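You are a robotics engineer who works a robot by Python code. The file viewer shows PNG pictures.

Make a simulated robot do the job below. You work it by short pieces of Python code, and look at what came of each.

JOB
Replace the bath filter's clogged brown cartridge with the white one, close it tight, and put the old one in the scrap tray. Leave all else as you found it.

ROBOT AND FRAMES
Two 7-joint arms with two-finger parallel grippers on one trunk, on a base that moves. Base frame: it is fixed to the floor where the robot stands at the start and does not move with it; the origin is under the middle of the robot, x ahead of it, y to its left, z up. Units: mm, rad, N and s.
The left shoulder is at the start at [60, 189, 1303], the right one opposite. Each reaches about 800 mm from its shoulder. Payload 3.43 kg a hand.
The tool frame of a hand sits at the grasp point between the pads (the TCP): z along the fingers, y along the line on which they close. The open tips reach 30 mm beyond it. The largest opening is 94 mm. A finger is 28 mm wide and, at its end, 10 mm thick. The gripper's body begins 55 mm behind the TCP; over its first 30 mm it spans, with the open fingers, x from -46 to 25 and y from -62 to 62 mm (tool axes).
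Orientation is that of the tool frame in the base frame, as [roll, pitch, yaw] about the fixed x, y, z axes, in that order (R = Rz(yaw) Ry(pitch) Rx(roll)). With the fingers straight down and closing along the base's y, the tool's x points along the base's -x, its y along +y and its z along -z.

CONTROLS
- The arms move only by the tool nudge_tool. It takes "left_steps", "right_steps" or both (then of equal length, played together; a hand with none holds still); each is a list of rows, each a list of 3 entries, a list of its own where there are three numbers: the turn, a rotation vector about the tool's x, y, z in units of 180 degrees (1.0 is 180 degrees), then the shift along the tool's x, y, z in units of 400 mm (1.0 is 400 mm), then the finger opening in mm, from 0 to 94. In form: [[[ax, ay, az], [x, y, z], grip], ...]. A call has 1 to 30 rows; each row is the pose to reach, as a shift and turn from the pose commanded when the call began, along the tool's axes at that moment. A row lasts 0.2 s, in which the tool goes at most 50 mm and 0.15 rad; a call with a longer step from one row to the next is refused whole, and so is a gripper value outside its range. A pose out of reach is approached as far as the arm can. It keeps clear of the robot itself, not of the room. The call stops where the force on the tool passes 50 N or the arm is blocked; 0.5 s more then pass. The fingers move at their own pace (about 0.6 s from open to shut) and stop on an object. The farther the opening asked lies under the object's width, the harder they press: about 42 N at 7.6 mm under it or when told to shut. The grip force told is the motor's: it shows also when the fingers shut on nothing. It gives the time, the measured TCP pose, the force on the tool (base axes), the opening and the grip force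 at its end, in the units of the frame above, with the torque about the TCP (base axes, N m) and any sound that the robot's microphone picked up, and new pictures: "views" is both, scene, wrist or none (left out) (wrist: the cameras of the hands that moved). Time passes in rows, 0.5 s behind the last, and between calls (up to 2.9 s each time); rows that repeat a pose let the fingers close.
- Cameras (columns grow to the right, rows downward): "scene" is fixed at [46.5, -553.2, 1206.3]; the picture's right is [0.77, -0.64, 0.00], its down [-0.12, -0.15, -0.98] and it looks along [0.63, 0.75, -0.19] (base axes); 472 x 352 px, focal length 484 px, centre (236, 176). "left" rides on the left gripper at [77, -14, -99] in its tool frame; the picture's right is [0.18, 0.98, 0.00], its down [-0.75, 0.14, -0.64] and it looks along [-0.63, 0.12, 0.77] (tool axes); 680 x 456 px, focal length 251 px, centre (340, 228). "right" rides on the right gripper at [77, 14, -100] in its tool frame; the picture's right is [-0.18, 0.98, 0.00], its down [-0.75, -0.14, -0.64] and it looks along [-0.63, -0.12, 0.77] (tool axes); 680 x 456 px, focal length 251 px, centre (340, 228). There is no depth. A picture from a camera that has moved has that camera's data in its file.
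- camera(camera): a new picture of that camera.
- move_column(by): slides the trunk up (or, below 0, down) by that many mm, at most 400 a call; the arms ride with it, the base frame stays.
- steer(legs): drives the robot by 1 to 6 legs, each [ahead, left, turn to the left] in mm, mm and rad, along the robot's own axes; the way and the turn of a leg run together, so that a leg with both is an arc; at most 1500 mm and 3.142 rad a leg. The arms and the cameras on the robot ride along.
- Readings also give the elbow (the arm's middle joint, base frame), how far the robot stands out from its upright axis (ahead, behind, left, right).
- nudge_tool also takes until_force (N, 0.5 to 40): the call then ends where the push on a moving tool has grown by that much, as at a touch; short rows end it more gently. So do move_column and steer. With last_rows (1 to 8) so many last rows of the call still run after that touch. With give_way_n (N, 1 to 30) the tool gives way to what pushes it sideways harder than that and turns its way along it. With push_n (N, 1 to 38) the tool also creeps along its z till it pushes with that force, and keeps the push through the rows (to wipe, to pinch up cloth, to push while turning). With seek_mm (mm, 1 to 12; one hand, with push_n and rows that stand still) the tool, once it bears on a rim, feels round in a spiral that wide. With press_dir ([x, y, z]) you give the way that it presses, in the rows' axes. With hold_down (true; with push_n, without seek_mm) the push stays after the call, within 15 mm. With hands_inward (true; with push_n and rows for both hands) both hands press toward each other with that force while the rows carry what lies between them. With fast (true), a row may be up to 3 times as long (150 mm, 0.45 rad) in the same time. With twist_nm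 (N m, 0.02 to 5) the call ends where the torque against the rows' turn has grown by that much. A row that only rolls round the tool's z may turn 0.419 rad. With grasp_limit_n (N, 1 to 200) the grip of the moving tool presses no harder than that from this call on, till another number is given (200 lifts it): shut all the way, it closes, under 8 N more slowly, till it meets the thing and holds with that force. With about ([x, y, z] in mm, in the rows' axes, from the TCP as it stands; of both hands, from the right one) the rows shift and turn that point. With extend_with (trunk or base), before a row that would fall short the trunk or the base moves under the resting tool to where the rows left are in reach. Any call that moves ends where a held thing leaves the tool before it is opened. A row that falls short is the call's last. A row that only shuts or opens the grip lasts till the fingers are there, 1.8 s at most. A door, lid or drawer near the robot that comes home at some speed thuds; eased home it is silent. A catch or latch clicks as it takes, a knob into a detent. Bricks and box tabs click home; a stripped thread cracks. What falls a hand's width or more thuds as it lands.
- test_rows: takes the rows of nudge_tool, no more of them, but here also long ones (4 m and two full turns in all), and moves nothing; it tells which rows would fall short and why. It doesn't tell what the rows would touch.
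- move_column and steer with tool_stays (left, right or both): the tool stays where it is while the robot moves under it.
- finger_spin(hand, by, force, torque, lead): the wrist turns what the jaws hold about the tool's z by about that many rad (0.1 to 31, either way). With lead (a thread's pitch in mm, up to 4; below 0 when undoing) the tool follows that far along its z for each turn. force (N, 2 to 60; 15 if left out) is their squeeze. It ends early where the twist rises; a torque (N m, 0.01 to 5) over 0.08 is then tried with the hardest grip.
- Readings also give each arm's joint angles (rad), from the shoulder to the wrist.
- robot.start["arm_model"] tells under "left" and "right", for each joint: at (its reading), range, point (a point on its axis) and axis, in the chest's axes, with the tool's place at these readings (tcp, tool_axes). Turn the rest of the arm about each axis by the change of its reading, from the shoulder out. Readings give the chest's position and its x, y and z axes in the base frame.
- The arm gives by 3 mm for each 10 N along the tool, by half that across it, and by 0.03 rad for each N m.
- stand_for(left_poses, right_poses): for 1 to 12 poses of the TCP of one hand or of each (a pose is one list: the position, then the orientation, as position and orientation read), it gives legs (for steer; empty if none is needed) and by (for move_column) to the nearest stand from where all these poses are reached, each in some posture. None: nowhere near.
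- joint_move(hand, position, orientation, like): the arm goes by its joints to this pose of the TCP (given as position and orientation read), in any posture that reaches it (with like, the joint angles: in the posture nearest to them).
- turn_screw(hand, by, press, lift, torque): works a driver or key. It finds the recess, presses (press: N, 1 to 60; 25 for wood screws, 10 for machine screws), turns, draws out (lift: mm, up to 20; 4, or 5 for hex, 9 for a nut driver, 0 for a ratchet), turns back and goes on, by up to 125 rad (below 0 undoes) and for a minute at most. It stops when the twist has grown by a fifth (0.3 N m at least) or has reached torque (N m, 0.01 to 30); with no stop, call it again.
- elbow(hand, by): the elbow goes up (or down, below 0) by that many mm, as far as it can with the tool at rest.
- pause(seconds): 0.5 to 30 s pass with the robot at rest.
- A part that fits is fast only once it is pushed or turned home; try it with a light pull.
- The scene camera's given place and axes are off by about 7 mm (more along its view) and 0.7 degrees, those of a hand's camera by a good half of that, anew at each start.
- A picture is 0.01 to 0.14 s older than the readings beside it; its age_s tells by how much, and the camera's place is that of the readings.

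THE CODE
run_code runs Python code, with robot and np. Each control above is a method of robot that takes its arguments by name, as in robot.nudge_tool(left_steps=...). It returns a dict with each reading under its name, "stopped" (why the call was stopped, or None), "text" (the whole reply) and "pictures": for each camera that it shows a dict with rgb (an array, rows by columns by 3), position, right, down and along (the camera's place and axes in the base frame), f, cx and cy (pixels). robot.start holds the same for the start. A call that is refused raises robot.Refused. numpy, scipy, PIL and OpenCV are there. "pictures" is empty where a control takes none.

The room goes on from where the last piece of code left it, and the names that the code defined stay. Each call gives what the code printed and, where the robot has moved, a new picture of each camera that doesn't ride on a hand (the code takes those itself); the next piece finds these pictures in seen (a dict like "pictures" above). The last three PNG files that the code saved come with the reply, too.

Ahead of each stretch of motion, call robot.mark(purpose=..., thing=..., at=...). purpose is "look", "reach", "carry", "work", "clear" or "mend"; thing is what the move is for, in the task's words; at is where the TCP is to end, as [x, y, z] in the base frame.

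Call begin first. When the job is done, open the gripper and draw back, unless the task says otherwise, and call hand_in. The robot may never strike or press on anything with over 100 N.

Request:
begin()

```text
The code runs in /workdir/runs/start0.
time: 0.0
left_position: [324.6, 383.5, 1168.1]
left_orientation: [-3.14, 0.0, -3.141]
left_ft_force: [0.2, 0.2, -0.4]
left_moment: [0.0, -0.01, 0.0]
left_opening: 94.3
left_grasp_force: 0.0
left_joint angles: [0.628, 0.258, 0.244, 2.047, 0.0, 0.592, -0.628]
left_elbow: [179.4, 276.5, 1577.1]
right_position: [286.4, 3.1, 1191.2]
right_orientation: [-3.14, 0.001, 3.14]
right_ft_force: [0.9, 0.1, 0.4]
right_moment: [0.0, 0.02, -0.01]
right_opening: 94.0
right_grasp_force: 0.1
right_joint angles: [-0.703, 0.173, 0.161, 2.197, 0.0, 0.613, 0.702]
right_elbow: [142.3, -117.1, 1599.0]
trunk travel left (down, up): [-875.0, 115.0]
robot x, y, heading: [-0.2, 1.5, -0.004]
stands out: [380.0, 230.0, 445.0, 280.0]
chest position: [1.5, 2.1, 1301.8]
chest axes: [[1.0, 0.0, -0.0008], [0.0, 1.0, -0.001], [0.0008, 0.001, 1.0]]
at 0 s; pictures: scene
```

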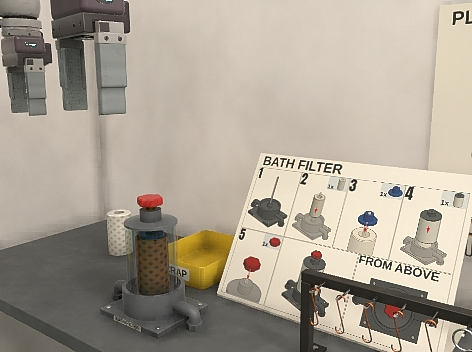

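```python
from PIL import Image
import numpy as np, json
def save(p,name,scale=2,crop=None):
    im=Image.fromarray(p['rgb'] if isinstance(p,dict) else p)
    if crop: im=im.crop(crop)
    im=im.resize((int(im.width*scale),int(im.height*scale)),Image.LANCZOS); im.save(name)
print(robot.start.keys())
P={}
for c in ['scene','left','right']:
    r=robot.camera(camera=c); P[c]=r['pictures'][c]
    print({k:v for k,v in P[c].items() if k!='rgb'})
save(P['scene'],'scene.png',3); save(P['left'],'left.png',2); save(P['right'],'right.png',2)
print(robot.start['arm_model'])
```

```text
dict_keys(['stopped', 'text', 'time', 'left_position', 'left_orientation', 'left_ft_force', 'left_moment', 'left_opening', 'left_grasp_force', 'left_joint angles', 'left_elbow', 'right_position', 'right_orientation', 'right_ft_force', 'right_moment', 'right_opening', 'right_grasp_force', 'right_joint angles', 'right_elbow', 'trunk travel left (down, up)', 'robot x, y, heading', 'stands out', 'chest position', 'chest axes', 'pictures', 'arm_model'])
{'position': array([  46.5, -553.2, 1206.3]), 'right': array([ 0.7673, -0.6413,  0.    ]), 'down': array([-0.1224, -0.1464, -0.9816]), 'along': array([ 0.6295,  0.7532, -0.1908]), 'f': 483.6, 'cx': 236.0, 'cy': 176.0, 'age_s': 0.1}
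{'position': array([ 249.1,  367.6, 1266.7]), 'right': array([-0.1856,  0.9826, -0.0014]), 'down': array([0.7542, 0.1434, 0.6409]), 'along': array([ 0.6299,  0.1179, -0.7676]), 'f': 251.0, 'cx': 340.0, 'cy': 228.0, 'age_s': 0.082}
{'position': array([ 209.3,   17.5, 1290.4]), 'right': array([ 0.1837,  0.983 , -0.0017]), 'down': array([ 0.7543, -0.1398,  0.6415]), 'along': array([ 0.6303, -0.1191, -0.7671]), 'f': 251.0, 'cx': 340.0, 'cy': 228.0, 'age_s': 0.095}
{'left': {'at': [0.62902, 0.25779, 0.24382, 2.04745, -0.00052, 0.59219, -0.62849], 'range': [[-2.25147, 2.25147], [-0.31416, 2.70526], [-0.45379, 1.65806], [0.03491, 2.56563], [-2.86234, 2.86234], [-2.00713, 0.95993], [-3.00197, 3.00197]], 'point': [[59.0, 187.6, -99.4], [58.9, 187.5, 0.6], [91.5, 211.1, 154.2], [177.7, 273.8, 276.9], [240.1, 319.2, 224.5], [323.3, 379.8, 72.1], [323.3, 379.9, 2.1]], 'axis': [[-0.0008, -0.001, 1.0], [-0.5883, 0.8086, 0.0003], [-0.5883, 0.8086, 0.0003], [-0.5883, 0.8086, 0.0003], [-0.4522, -0.3294, 0.8289], [-0.588, 0.8089, 0.0007], [-0.0008, -0.0014, 1.0]], 'slides': [False, False, False, False, False, False, False], 'tcp': [323.5, 380.1, -132.9], 'tool_axes': [[-1.0, 0.0, -0.0008], [0.0, 1.0, 0.0014], [0.0008, 0.0014, -1.0]]}, 'right': {'at': [-0.7025, 0.17226, 0.1604, 2.19719, 0.0, 0.61174, 0.70232], 'range': [[-2.25147, 2.25147], [-0.31416, 2.70526], [-0.45379, 1.65806], [0.03491, 2.56563], [-2.86234, 2.86234], [-2.00713, 0.95993], [-3.00197, 3.00197]], 'point': [[59.0, -190.1, -99.7], [58.9, -190.2, 0.3], [79.5, -172.8, 156.7], [144.0, -118.2, 295.5], [203.6, -67.7, 244.7], [284.4, 0.7, 94.3], [284.5, 0.8, 24.3]], 'axis': [[0.0008, 0.001, -1.0], [-0.6461, 0.7632, 0.0003], [-0.6461, 0.7632, 0.0003], [-0.6461, 0.7632, 0.0003], [0.439, 0.3719, -0.8179], [-0.6461, 0.7633, 0.0003],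 [0.0008, 0.0011, -1.0]], 'slides': [False, False, False, False, False, False, False], 'tcp': [284.6, 0.9, -110.7], 'tool_axes': [[-1.0, -0.0001, -0.0008], [-0.0001, 1.0, 0.0011], [0.0008, 0.0011, -1.0]]}}
at 0 s; pictures: scene.png, left.png, right.png
```

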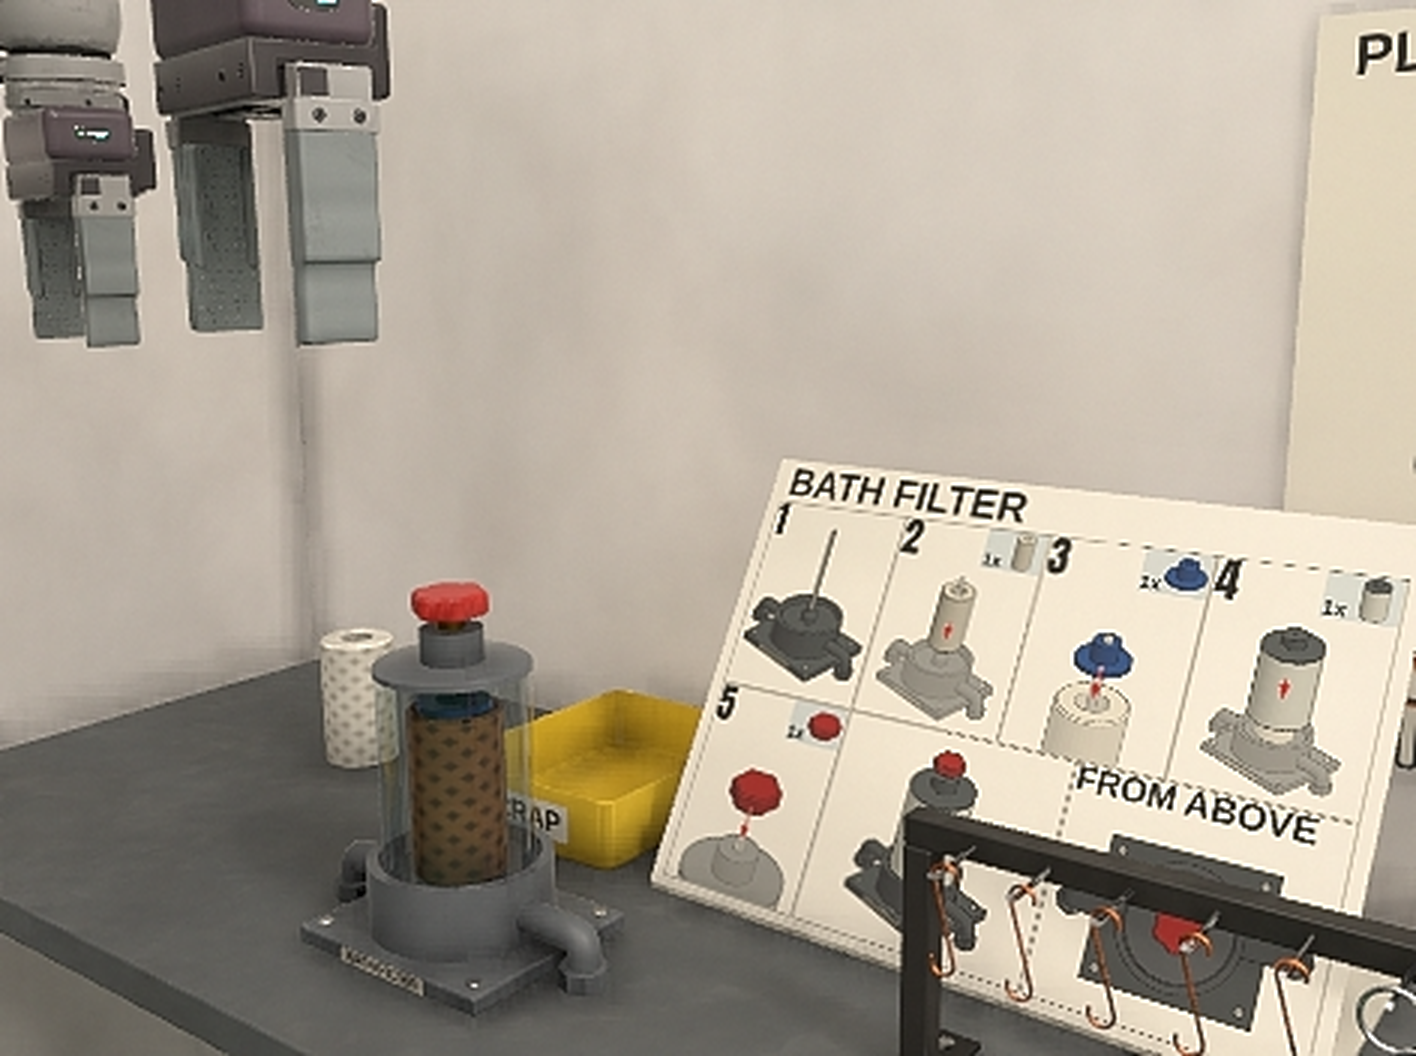

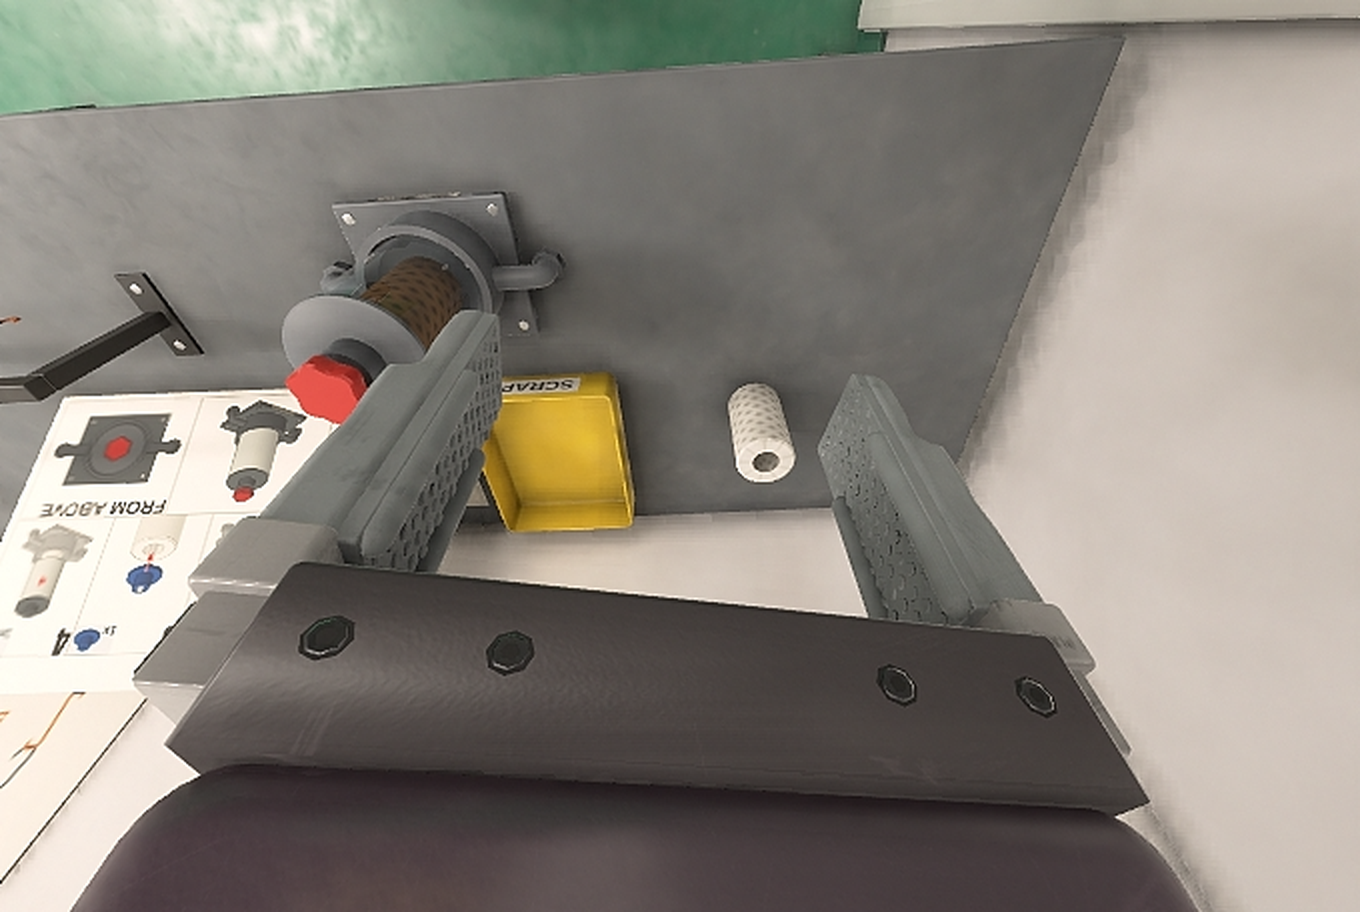

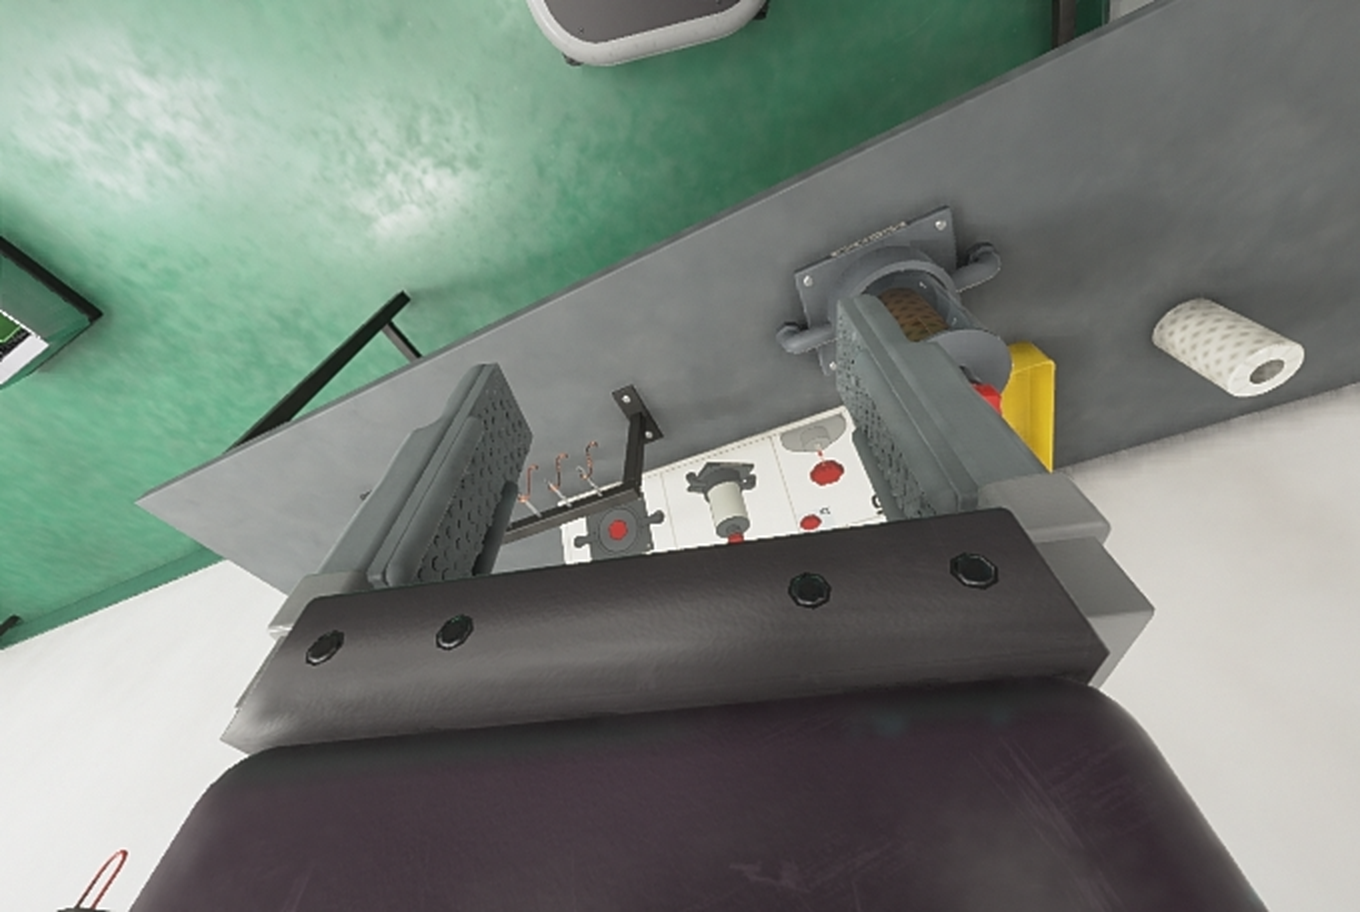

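```python
save(P['scene'],'a.png',8,(90,180,240,345)); save(P['scene'],'b.png',6,(215,145,472,352)); save(P['left'],'c.png',5,(130,80,420,280))
```

```text
at 0 s; pictures: a.png, b.png, c.png
```

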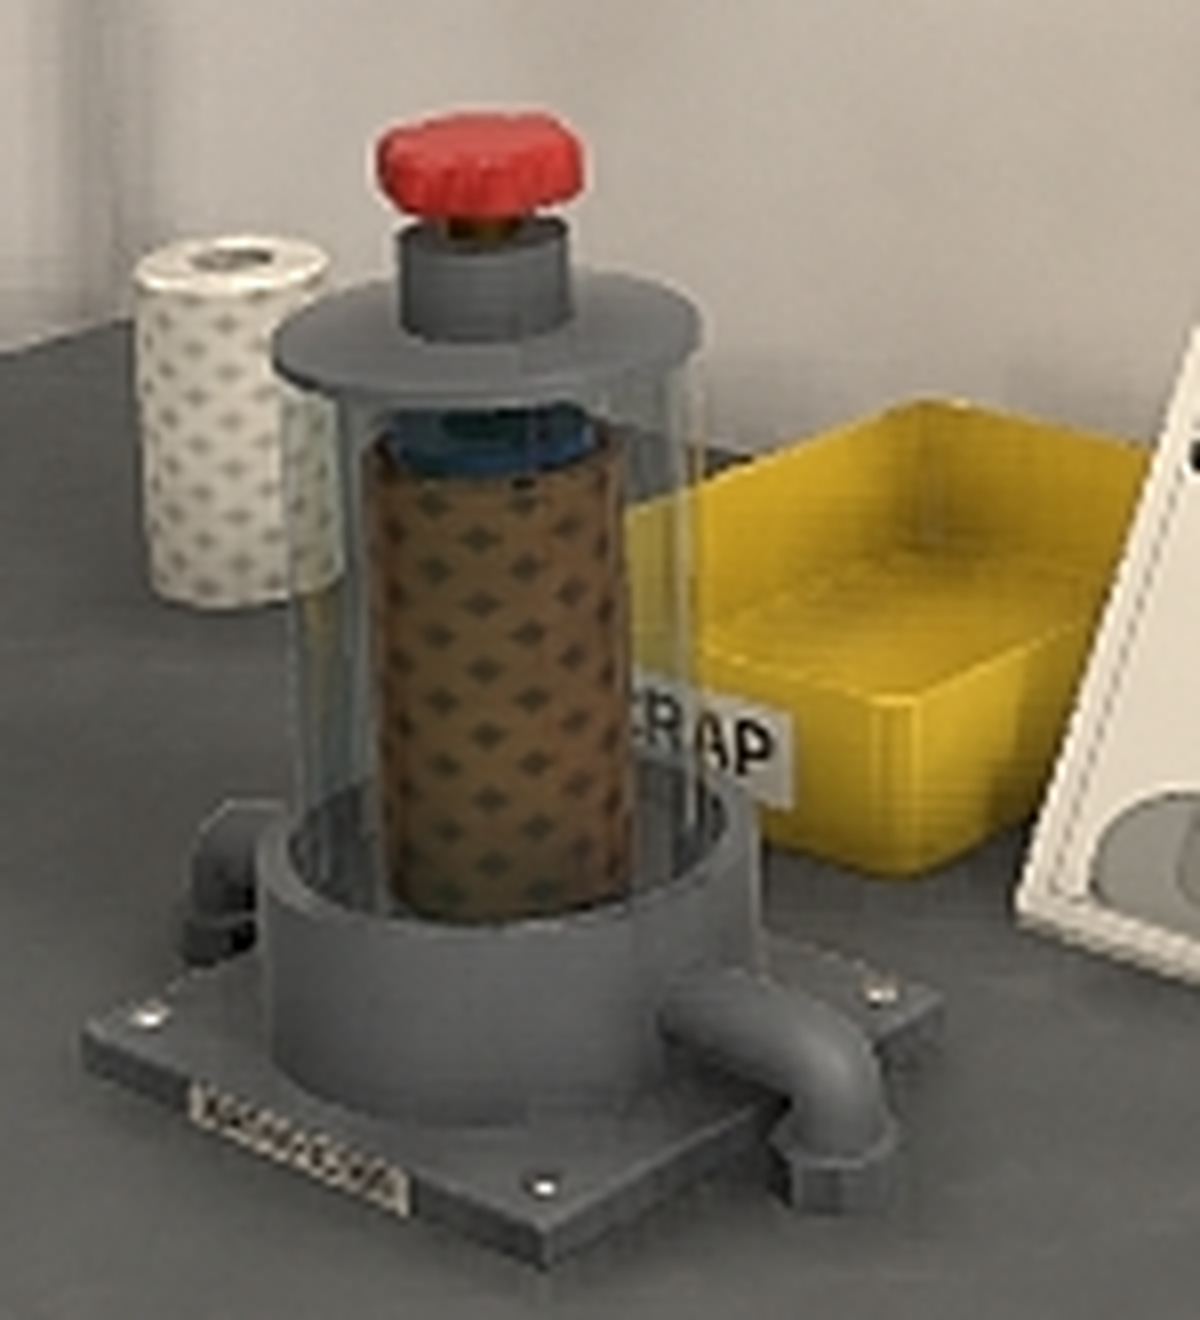

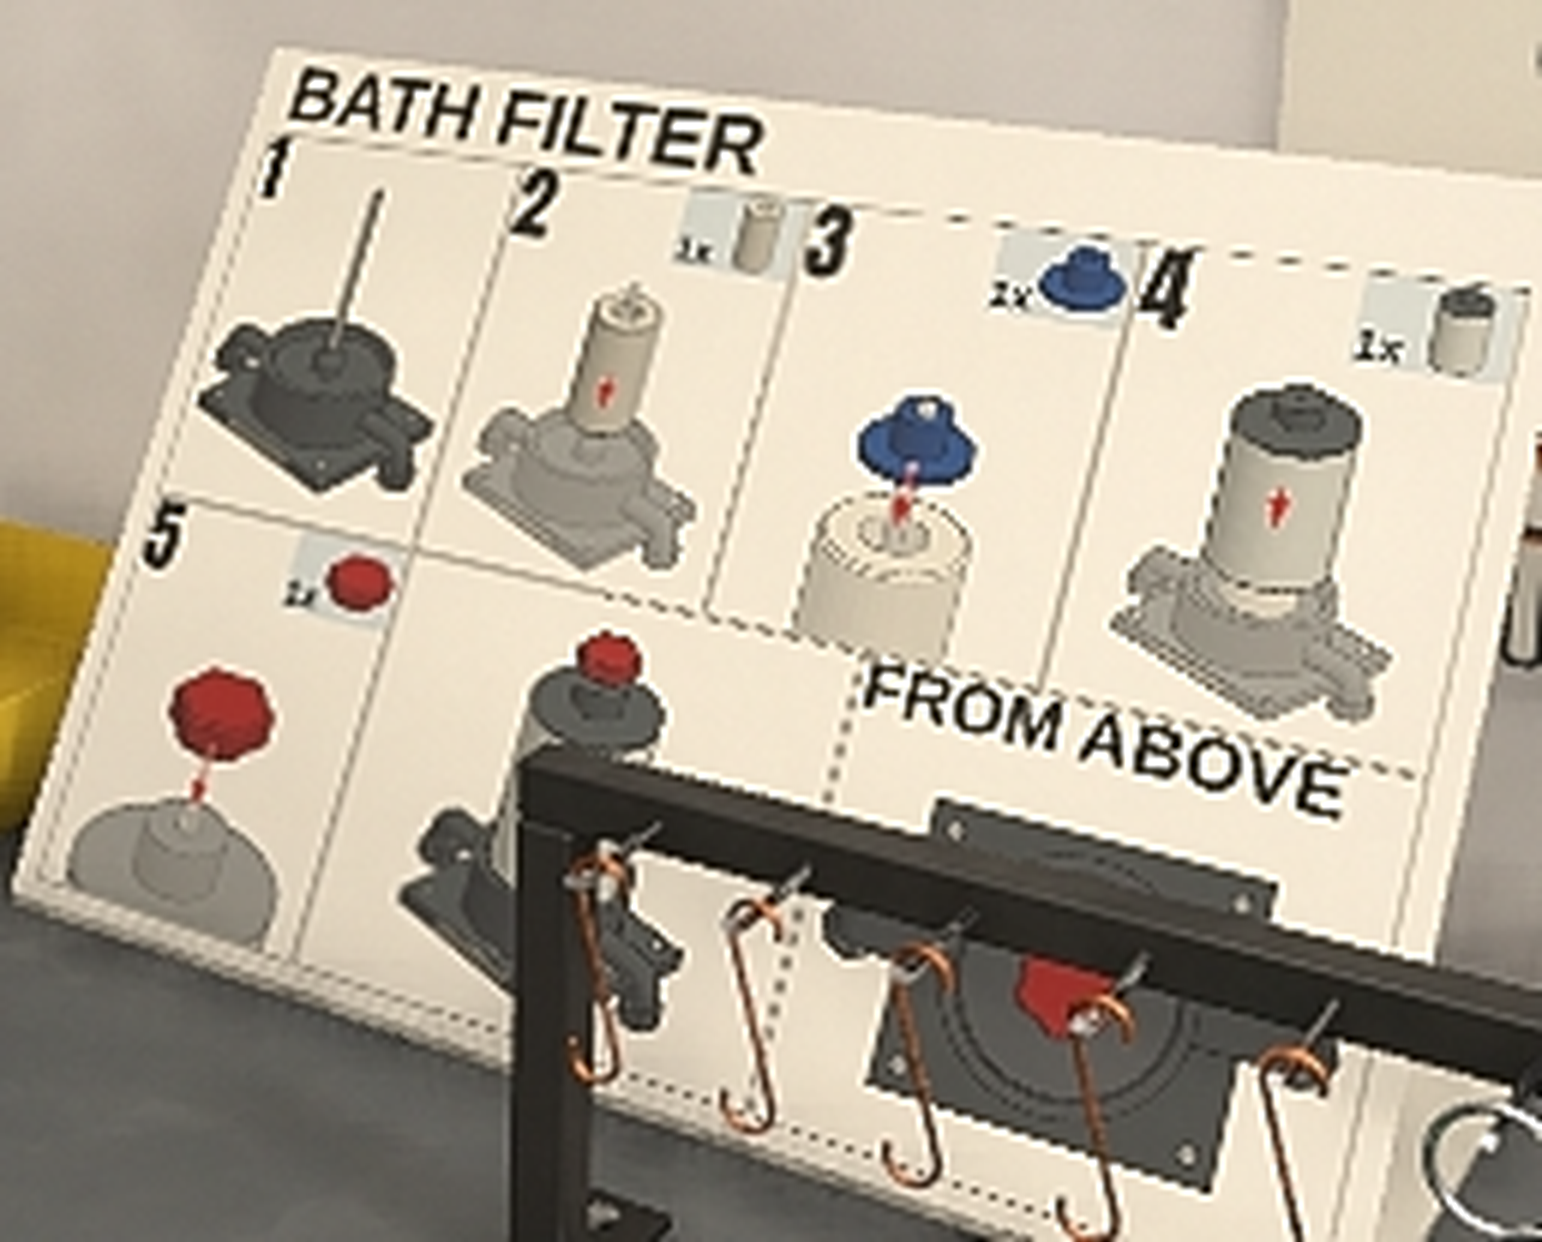

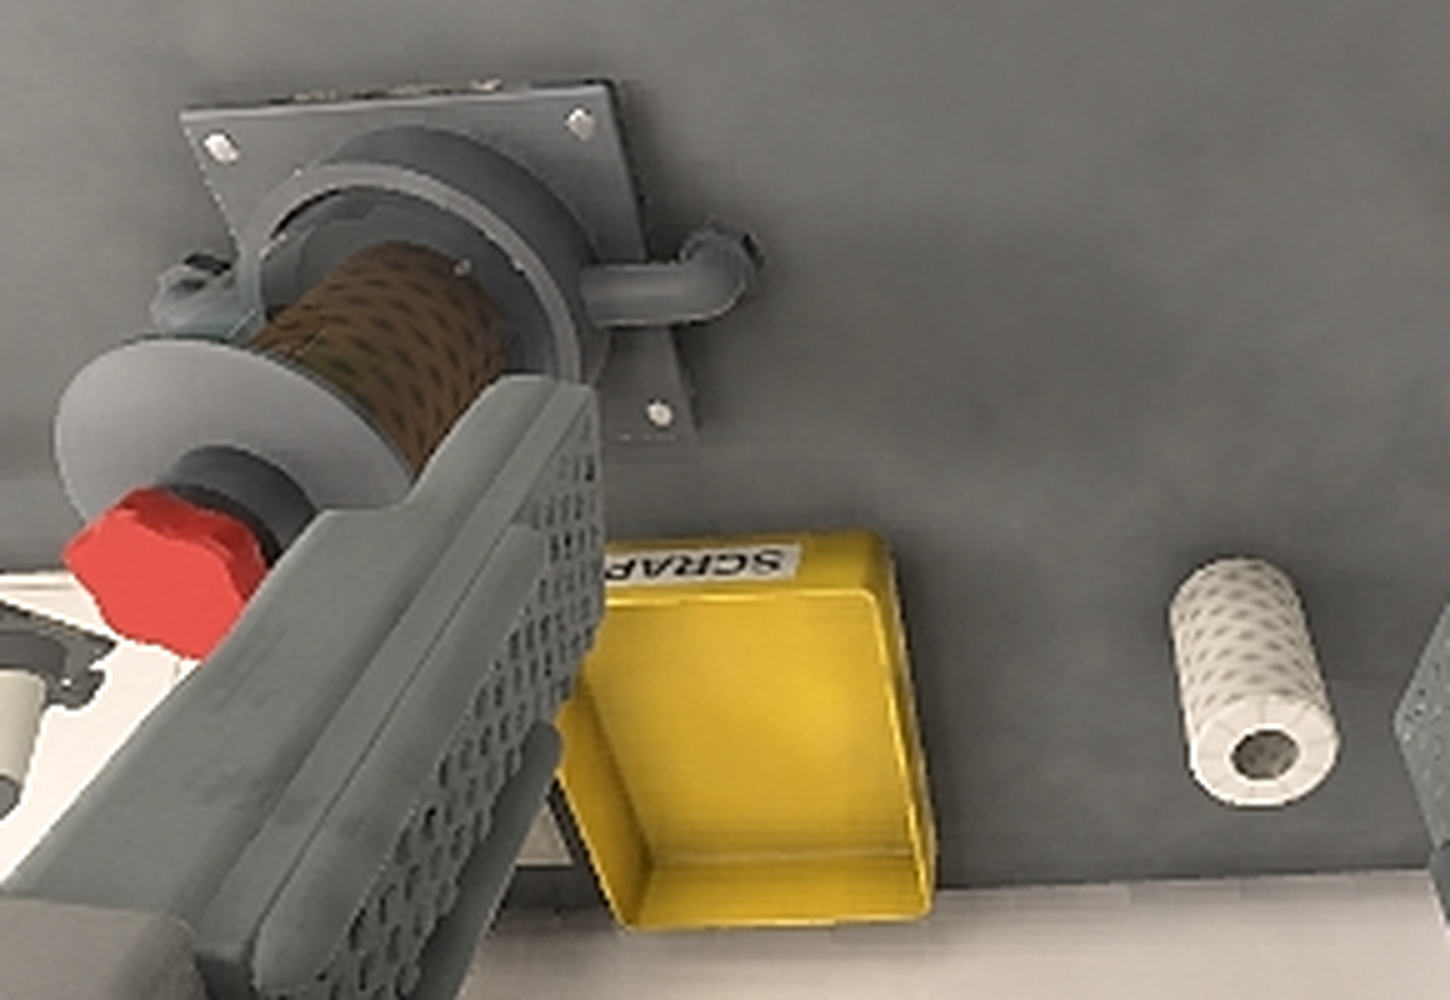

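```python
def ray(p,u,v):
    d=np.array(p['along'])+np.array(p['right'])*(u-p['cx'])/p['f']+np.array(p['down'])*(v-p['cy'])/p['f']
    return np.array(p['position'],float),d/np.linalg.norm(d)
def tri(obs):
    A=np.zeros((3,3));b=np.zeros(3);R=[]
    for p,u,v in obs:
        o,d=ray(p,u,v);M=np.eye(3)-np.outer(d,d);A+=M;b+=M@o;R.append((o,M))
    x=np.linalg.solve(A,b)
    return x.round(1),[round(float(np.linalg.norm(M@(x-o))),1) for o,M in R]
def onz(p,u,v,z):
    o,d=ray(p,u,v);return (o+d*(z-o[2])/d[2]).round(1)
def proj(p,X):
    X=np.atleast_2d(X)-np.array(p['position']);z=X@np.array(p['along'])
    return np.c_[p['cx']+p['f']*(X@np.array(p['right']))/z,p['cy']+p['f']*(X@np.array(p['down']))/z]
S,L,Rr=P['scene'],P['left'],P['right']
print('A',tri([(S,108.75,306.9),(L,246.2,104.4),(Rr,470.5,112)]),tri([(L,246.2,104.4),(Rr,470.5,112)]))
print('B',tri([(S,158.1,328.25),(L,174,109.4),(Rr,404,140.5)]),tri([(L,174,109.4),(Rr,404,140.5)]))
print('C',tri([(S,200,304),(Rr,416.5,183)]))
print('white top',tri([(S,90+232/8,180+260/8),(L,130+1265/5,80+753/5),(Rr,1267/2,371/2)]),tri([(L,130+1265/5,80+753/5),(Rr,1267/2,371/2)]))
print('knob top',tri([(S,90+482/8,180+140/8),(L,130+160/5,80+585/5)]))
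save(Rr,'c.png',5,(380,85,670,250))
```

```text
A (array([389.9, 228.5, 800.2]), [6.1, 1.3, 6.5]) (array([387.8, 229.4, 797. ]), [3.4, 3.4])
B (array([421. , 105.7, 799.2]), [5.1, 1.2, 6.2]) (array([418.2, 106.8, 799.8]), [3.6, 3.6])
C (array([523. , 130. , 800.6]), [7.1, 7.1])
white top (array([551.2, 508.5, 887.7]), [10.5, 2.4, 9.9]) (array([549.9, 512.3, 881.2]), [4.8, 4.8])
knob top (array([ 460.1,  180.5, 1004.4]), [3.1, 3.1])
at 0 s; pictures: c.png
```

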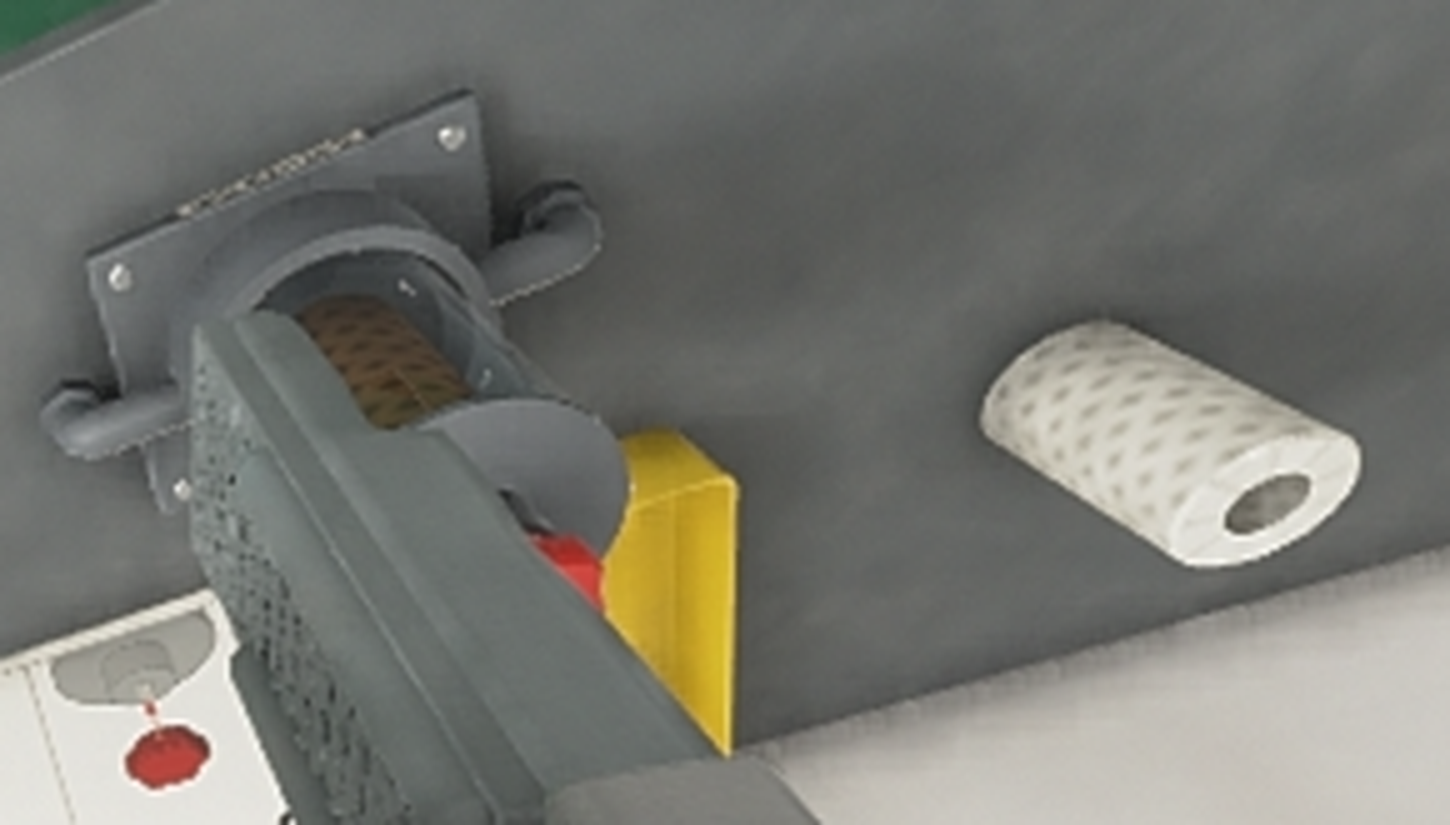

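```python
zt=786
print('table front edge',[onz(L,u/2,v/2,zt) for u,v in [(100,107),(500,79),(880,54),(1124,38)]],[onz(Rr,u/2,v/2,zt) for u,v in [(137,500),(700,228),(1100,32)]])
print('table back',[onz(L,u/2,v/2,zt) for u,v in [(640,515),(830,508),(965,455)]])
print('tray bottom',[onz(L,130+u/5,80+v/5,zt) for u,v in [(880,535),(650,865),(915,855)]], onz(S,90+900/8,180+875/8,zt))
print('tray rim',tri([(L,130+875/5,80+592/5),(Rr,380+735/5,85+480/5)]),tri([(L,130+930/5,80+918/5),(S,90+925/8,180+398/8)]))
print('rim',[onz(L,130+u/5,80+v/5,836) for u,v in [(875,592),(930,918),(625,928)]],onz(S,90+895/8,180+700/8,836))
print('board',tri([(S,217.3,294),(Rr,380+215/5,85+592/5)]),onz(L,65/2,396/2,zt))
print('rack foot',tri([(L,135/2,289/2),(Rr,626/2,398/2)]),tri([(L,180/2,345/2),(Rr,649/2,434/2)]),'top',tri([(S,304,272),(L,40/2,392/2)]))
save(L,'a.png',8,(200,140,290,240));save(L,'b.png',8,(390,170,490,270)); save(S,'c.png',9,(0,0,140,125))
```

```text
table front edge [array([376.1, -75.6, 786. ]), array([299.2, 235.9, 786. ]), array([231.1, 515.6, 786. ]), array([189.2, 687.8, 786. ])] [array([ 563.4, -832.4,  786. ]), array([349.9,   9.7, 786. ]), array([265.8, 333.7, 786. ])]
table back [array([758.4, 406.8, 786. ]), array([696.2, 659.7, 786. ]), array([575.8, 789.5, 786. ])]
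tray bottom [array([542.3, 346.3, 786. ]), array([771.4, 243.9, 786. ]), array([736.8, 384.8, 786. ])] [593.3 209.  786. ]
tray rim (array([537.3, 349.2, 831.4]), [3.8, 3.8]) (array([735.1, 394.9, 837.3]), [4.9, 4.9])
rim [array([538.7, 349.2, 836. ]), array([729.5, 395.8, 836. ]), array([766.2, 243.5, 836. ])] [589.6 204.8 836. ]
board (array([579.4, 146.6, 799.2]), [4.3, 4.3]) [ 686.8 -261.8  786. ]
rack foot (array([ 520.5, -105.1,  799.5]), [4.8, 4.8]) (array([578.4, -90.9, 797.4]), [4.6, 4.6]) top (array([559.5, -96.1, 927.2]), [1.4, 1.4])
at 0 s; pictures: a.png, b.png, c.png
```

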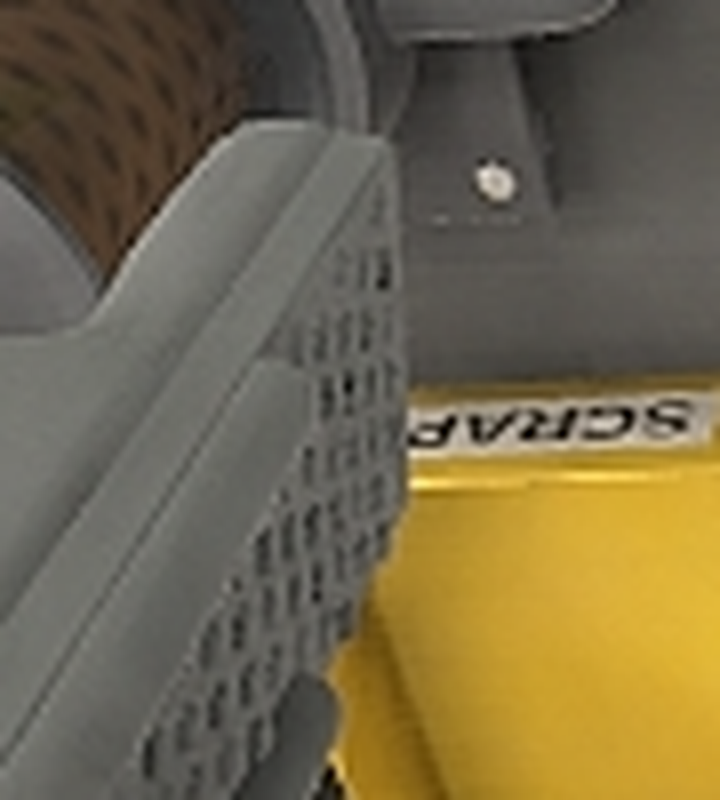

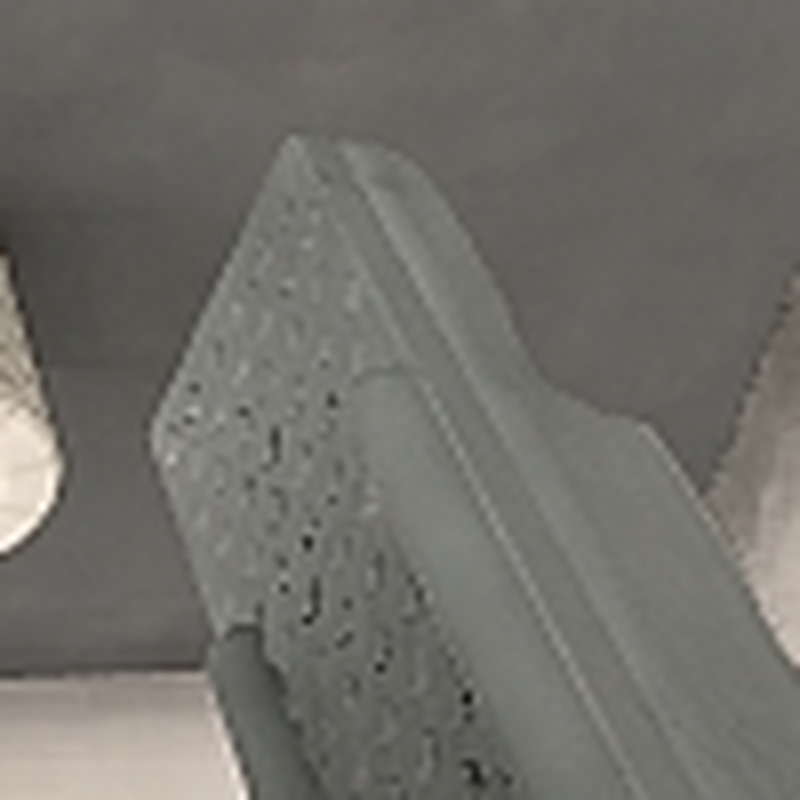

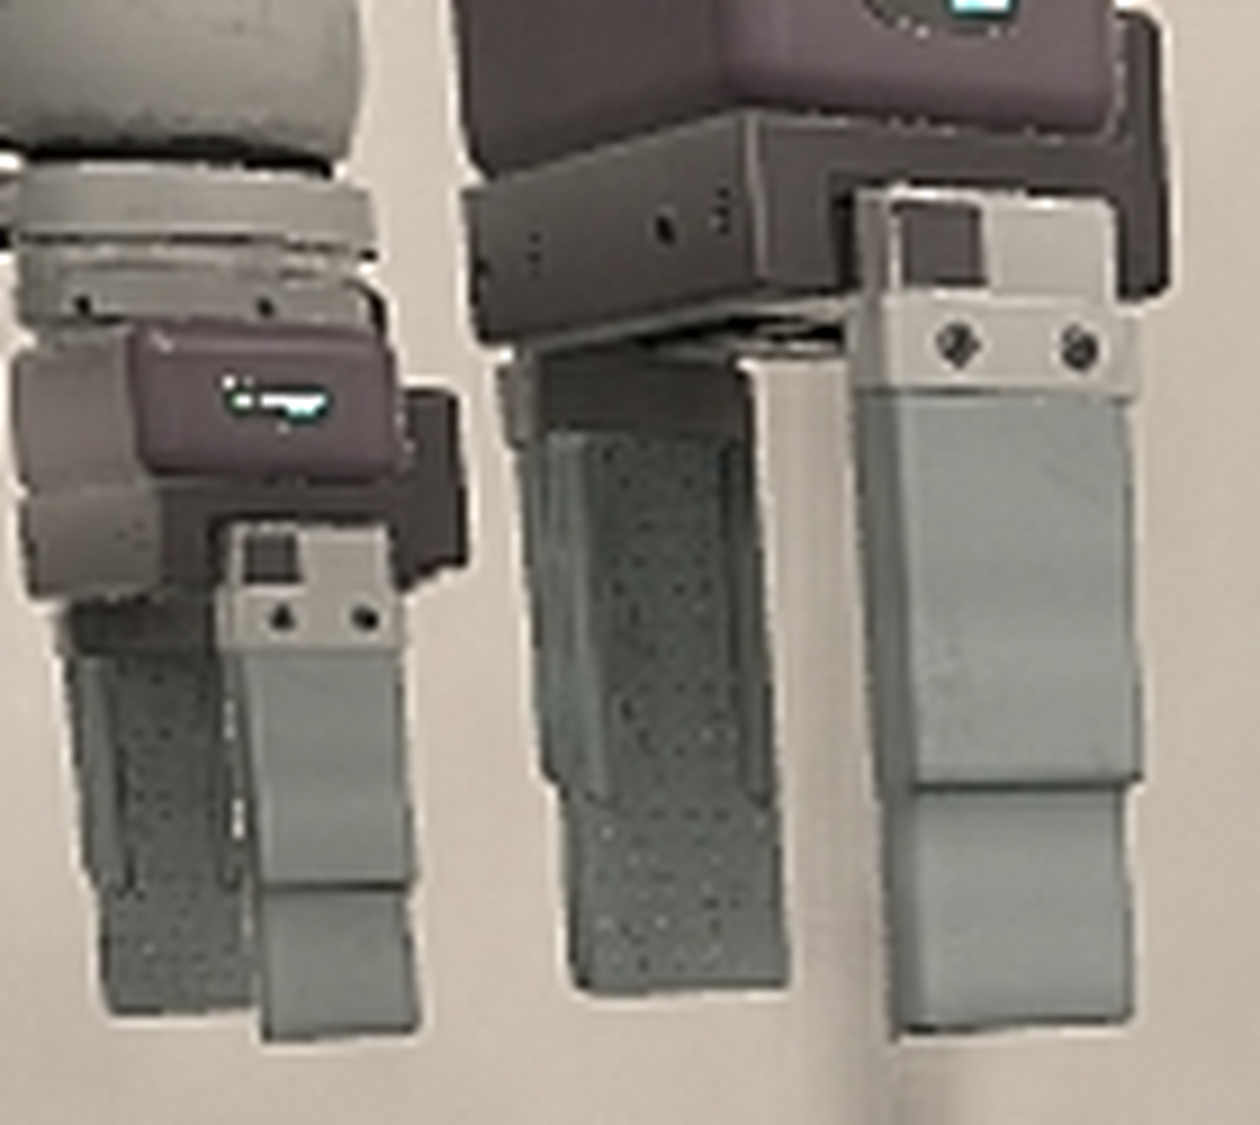

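```python
from scipy.spatial.transform import Rotation as Rot
from PIL import ImageDraw
def RM(rpy): return Rot.from_euler('xyz',rpy).as_matrix()
st=robot.start
def over(p,pts,name,scale,crop,col='red',curves=[],grid=0):
    im=Image.fromarray(p['rgb']).crop(crop); im=im.resize((int(im.width*scale),int(im.height*scale)),Image.BICUBIC); d=ImageDraw.Draw(im)
    if len(pts):
      for u,v in proj(p,np.array(pts)):
        x=(u-crop[0])*scale;y=(v-crop[1])*scale; d.ellipse([x-3,y-3,x+3,y+3],outline=col,width=2)
    for c in curves:
        q=(proj(p,c)-np.array(crop[:2]))*scale
        for x,y in q: d.ellipse([x-1,y-1,x+1,y+1],fill='lime')
    im.save(name)
def tips(r,h,w=14):
    R=RM(r[h+'_orientation']);p=np.array(r[h+'_position']);o=r[h+'_opening']/2
    return np.array([p+R@np.array([x,y,30]) for x in (-w,w) for y in (-o,o)])
over(L,tips(st,'left'),'a.png',5,(200,140,490,290)); over(Rr,tips(st,'right'),'b.png',5,(200,130,490,280)); over(S,np.r_[tips(st,'left'),tips(st,'right')],'c.png',9,(0,60,140,125))
print(proj(L,tips(st,'left')),proj(Rr,tips(st,'right')))
pi=np.pi
def dn(yaw): return [pi,0,pi+yaw]
r=robot.stand_for(left_poses=[[457,180,1150]+dn(0),[457,180,930]+dn(0),[551,510,885]+dn(0),[640,290,890]+dn(0),[380,380,820]+dn(0)],right_poses=[[457,180,1020]+dn(0),[457,180,1070]+dn(0)])
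print(r)
```

```text
[[261.7592895  195.93439709]
 [410.23653606 218.80928683]
 [261.1625552  152.06158672]
 [427.75813864 181.1108331 ]] [[273.35642977 219.49534591]
 [420.42685867 197.32056449]
 [256.55471412 182.14818256]
 [421.44861595 154.04389557]]
{'stopped': None, 'text': 'legs: [[150.0, 75.0, 0.0]]\nby: 0.0', 'legs': [[150.0, 75.0, 0.0]], 'by': 0.0, 'pictures': {}}
at 0 s; pictures: scene, a.png, b.png, c.png
```

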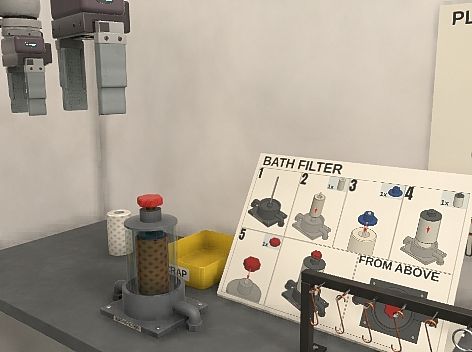

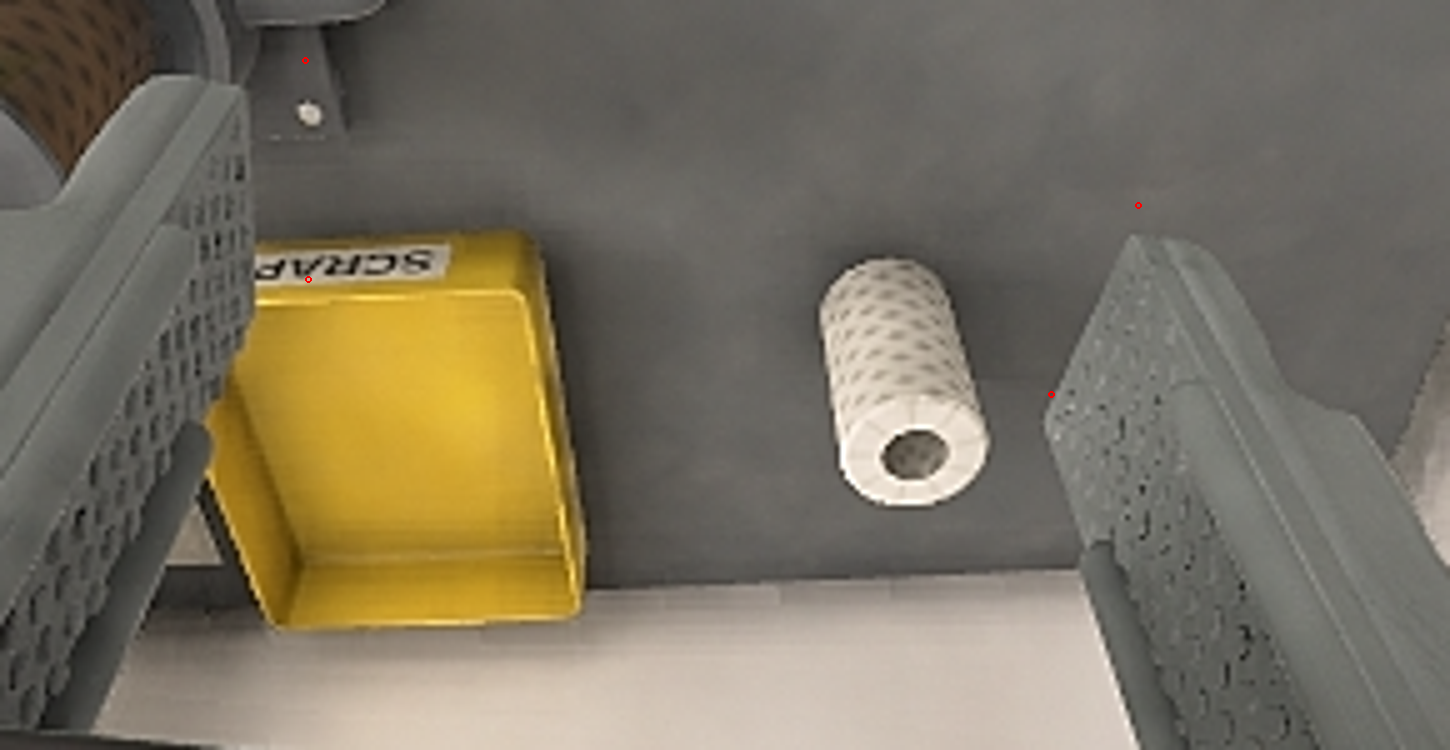

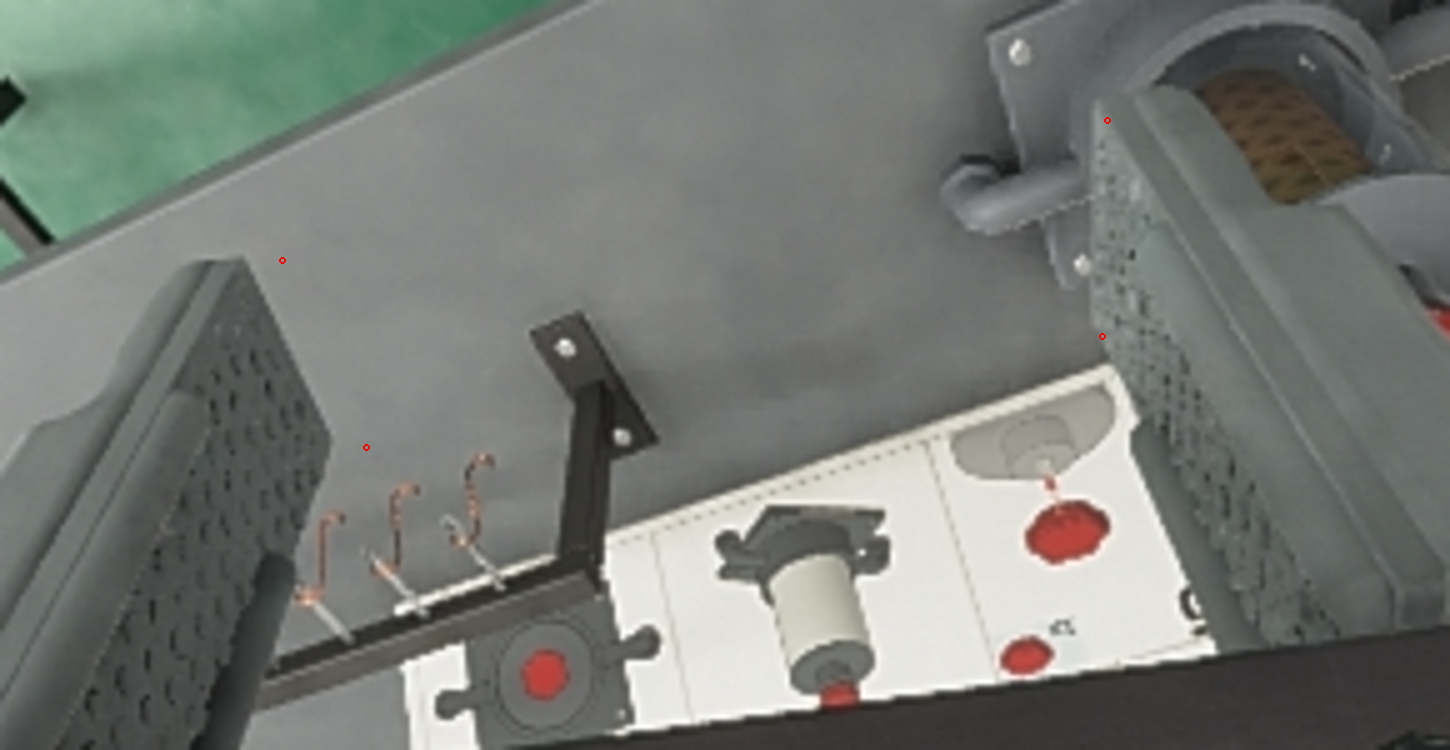

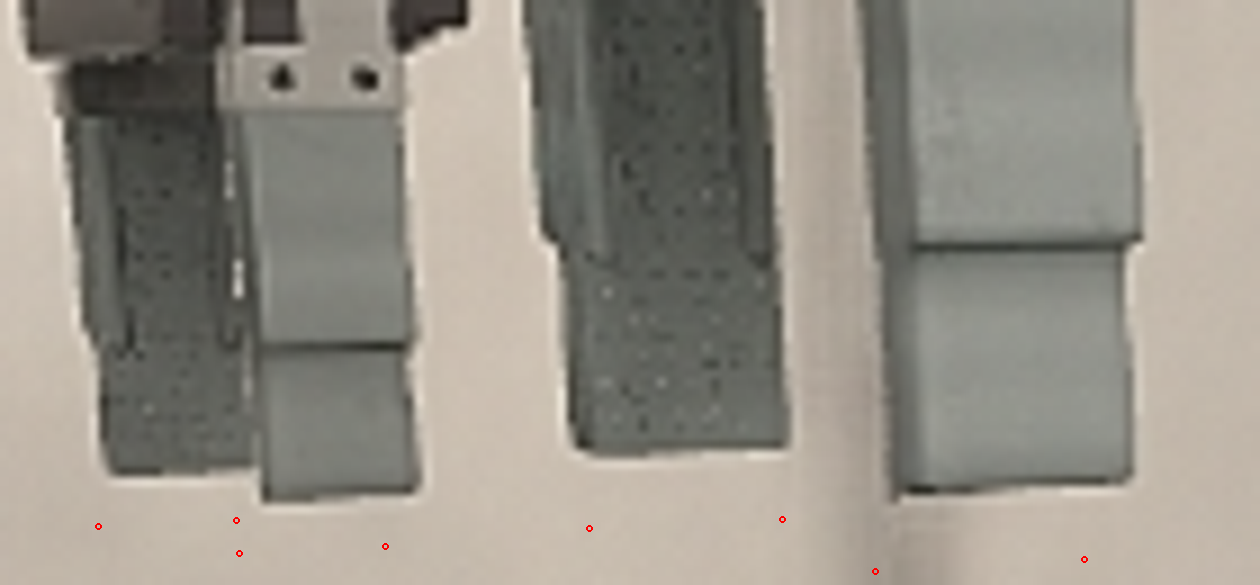

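```python
def axz(p,u,v,c):
    o,d=ray(p,u,v); t=((np.array(c)-o[:2])@d[:2])/(d[:2]@d[:2]); return (o+t*d).round(1)
for n,(u,v) in dict(knobtop=(482,140),knobbot=(482,190),neck=(484,235),lid=(486,330),cart=(495,448),rim=(505,835),plate=(515,1003)).items(): print(n,axz(S,90+u/8,180+v/8,(457,180)))
V=[]  # stored views
def snap(cams=('scene','left','right')):
    out={}
    for c in cams:
        r=robot.camera(camera=c); p=dict(r['pictures'][c]); p['cam']=c; p['st']=cur; p['id']=len(V); V.append(p); out[c]=p
    print('views',{c:out[c]['id'] for c in out})
    return out
cur=st
for c in ['scene','left','right']:
    p=dict(P[c]);p['cam']=c;p['st']=st;p['id']=len(V);V.append(p)
robot.mark(purpose='reach',thing="bath filter's red knob",at=[386,123,1191])
cur=robot.steer(legs=[[100,120,0]])
print(cur['text'])
Q=snap()
save(Q['left'],'left.png',2); save(Q['right'],'right.png',2)
print(robot.camera(camera='right')['text'])
```

```text
knobtop [ 461.1  177.7 1007.1]
knobbot [460.7 177.9 995.9]
neck [460.8 177.8 985.6]
lid [460.6 178.  963.9]
cart [461.5 177.5 936.5]
rim [460.8 177.8 844.6]
plate [461.6 177.4 803.5]
time: 1.9
left_position: [425.3, 505.2, 1166.7]
left_orientation: [-3.138, -0.002, -3.141]
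left_ft_force: [-0.3, 0.7, 0.4]
left_moment: [-0.02, 0.03, 0.0]
left_opening: 94.3
left_grasp_force: 0.1
left_joint angles: [0.63, 0.258, 0.244, 2.047, 0.0, 0.593, -0.63]
left_elbow: [278.8, 395.4, 1579.7]
right_position: [388.1, 126.5, 1190.5]
right_orientation: [-3.138, -0.004, 3.14]
right_ft_force: [-0.2, 0.4, -0.1]
right_moment: [-0.03, 0.04, 0.0]
right_opening: 94.0
right_grasp_force: 0.0
right_joint angles: [-0.703, 0.173, 0.161, 2.196, 0.0, 0.614, 0.703]
right_elbow: [248.1, 5.5, 1600.6]
trunk travel left (down, up): [-875.0, 115.0]
robot x, y, heading: [100.5, 119.0, 0.0]
stands out: [382.0, 252.0, 446.0, 278.0]
chest position: [101.7, 124.4, 1301.9]
chest axes: [[1.0, 0.0001, -0.0017], [-0.0001, 1.0, -0.0024], [0.0017, 0.0024, 1.0]]
views {'scene': 3, 'left': 4, 'right': 5}
taken
at 2 s; pictures: scene, left.png, right.png
```

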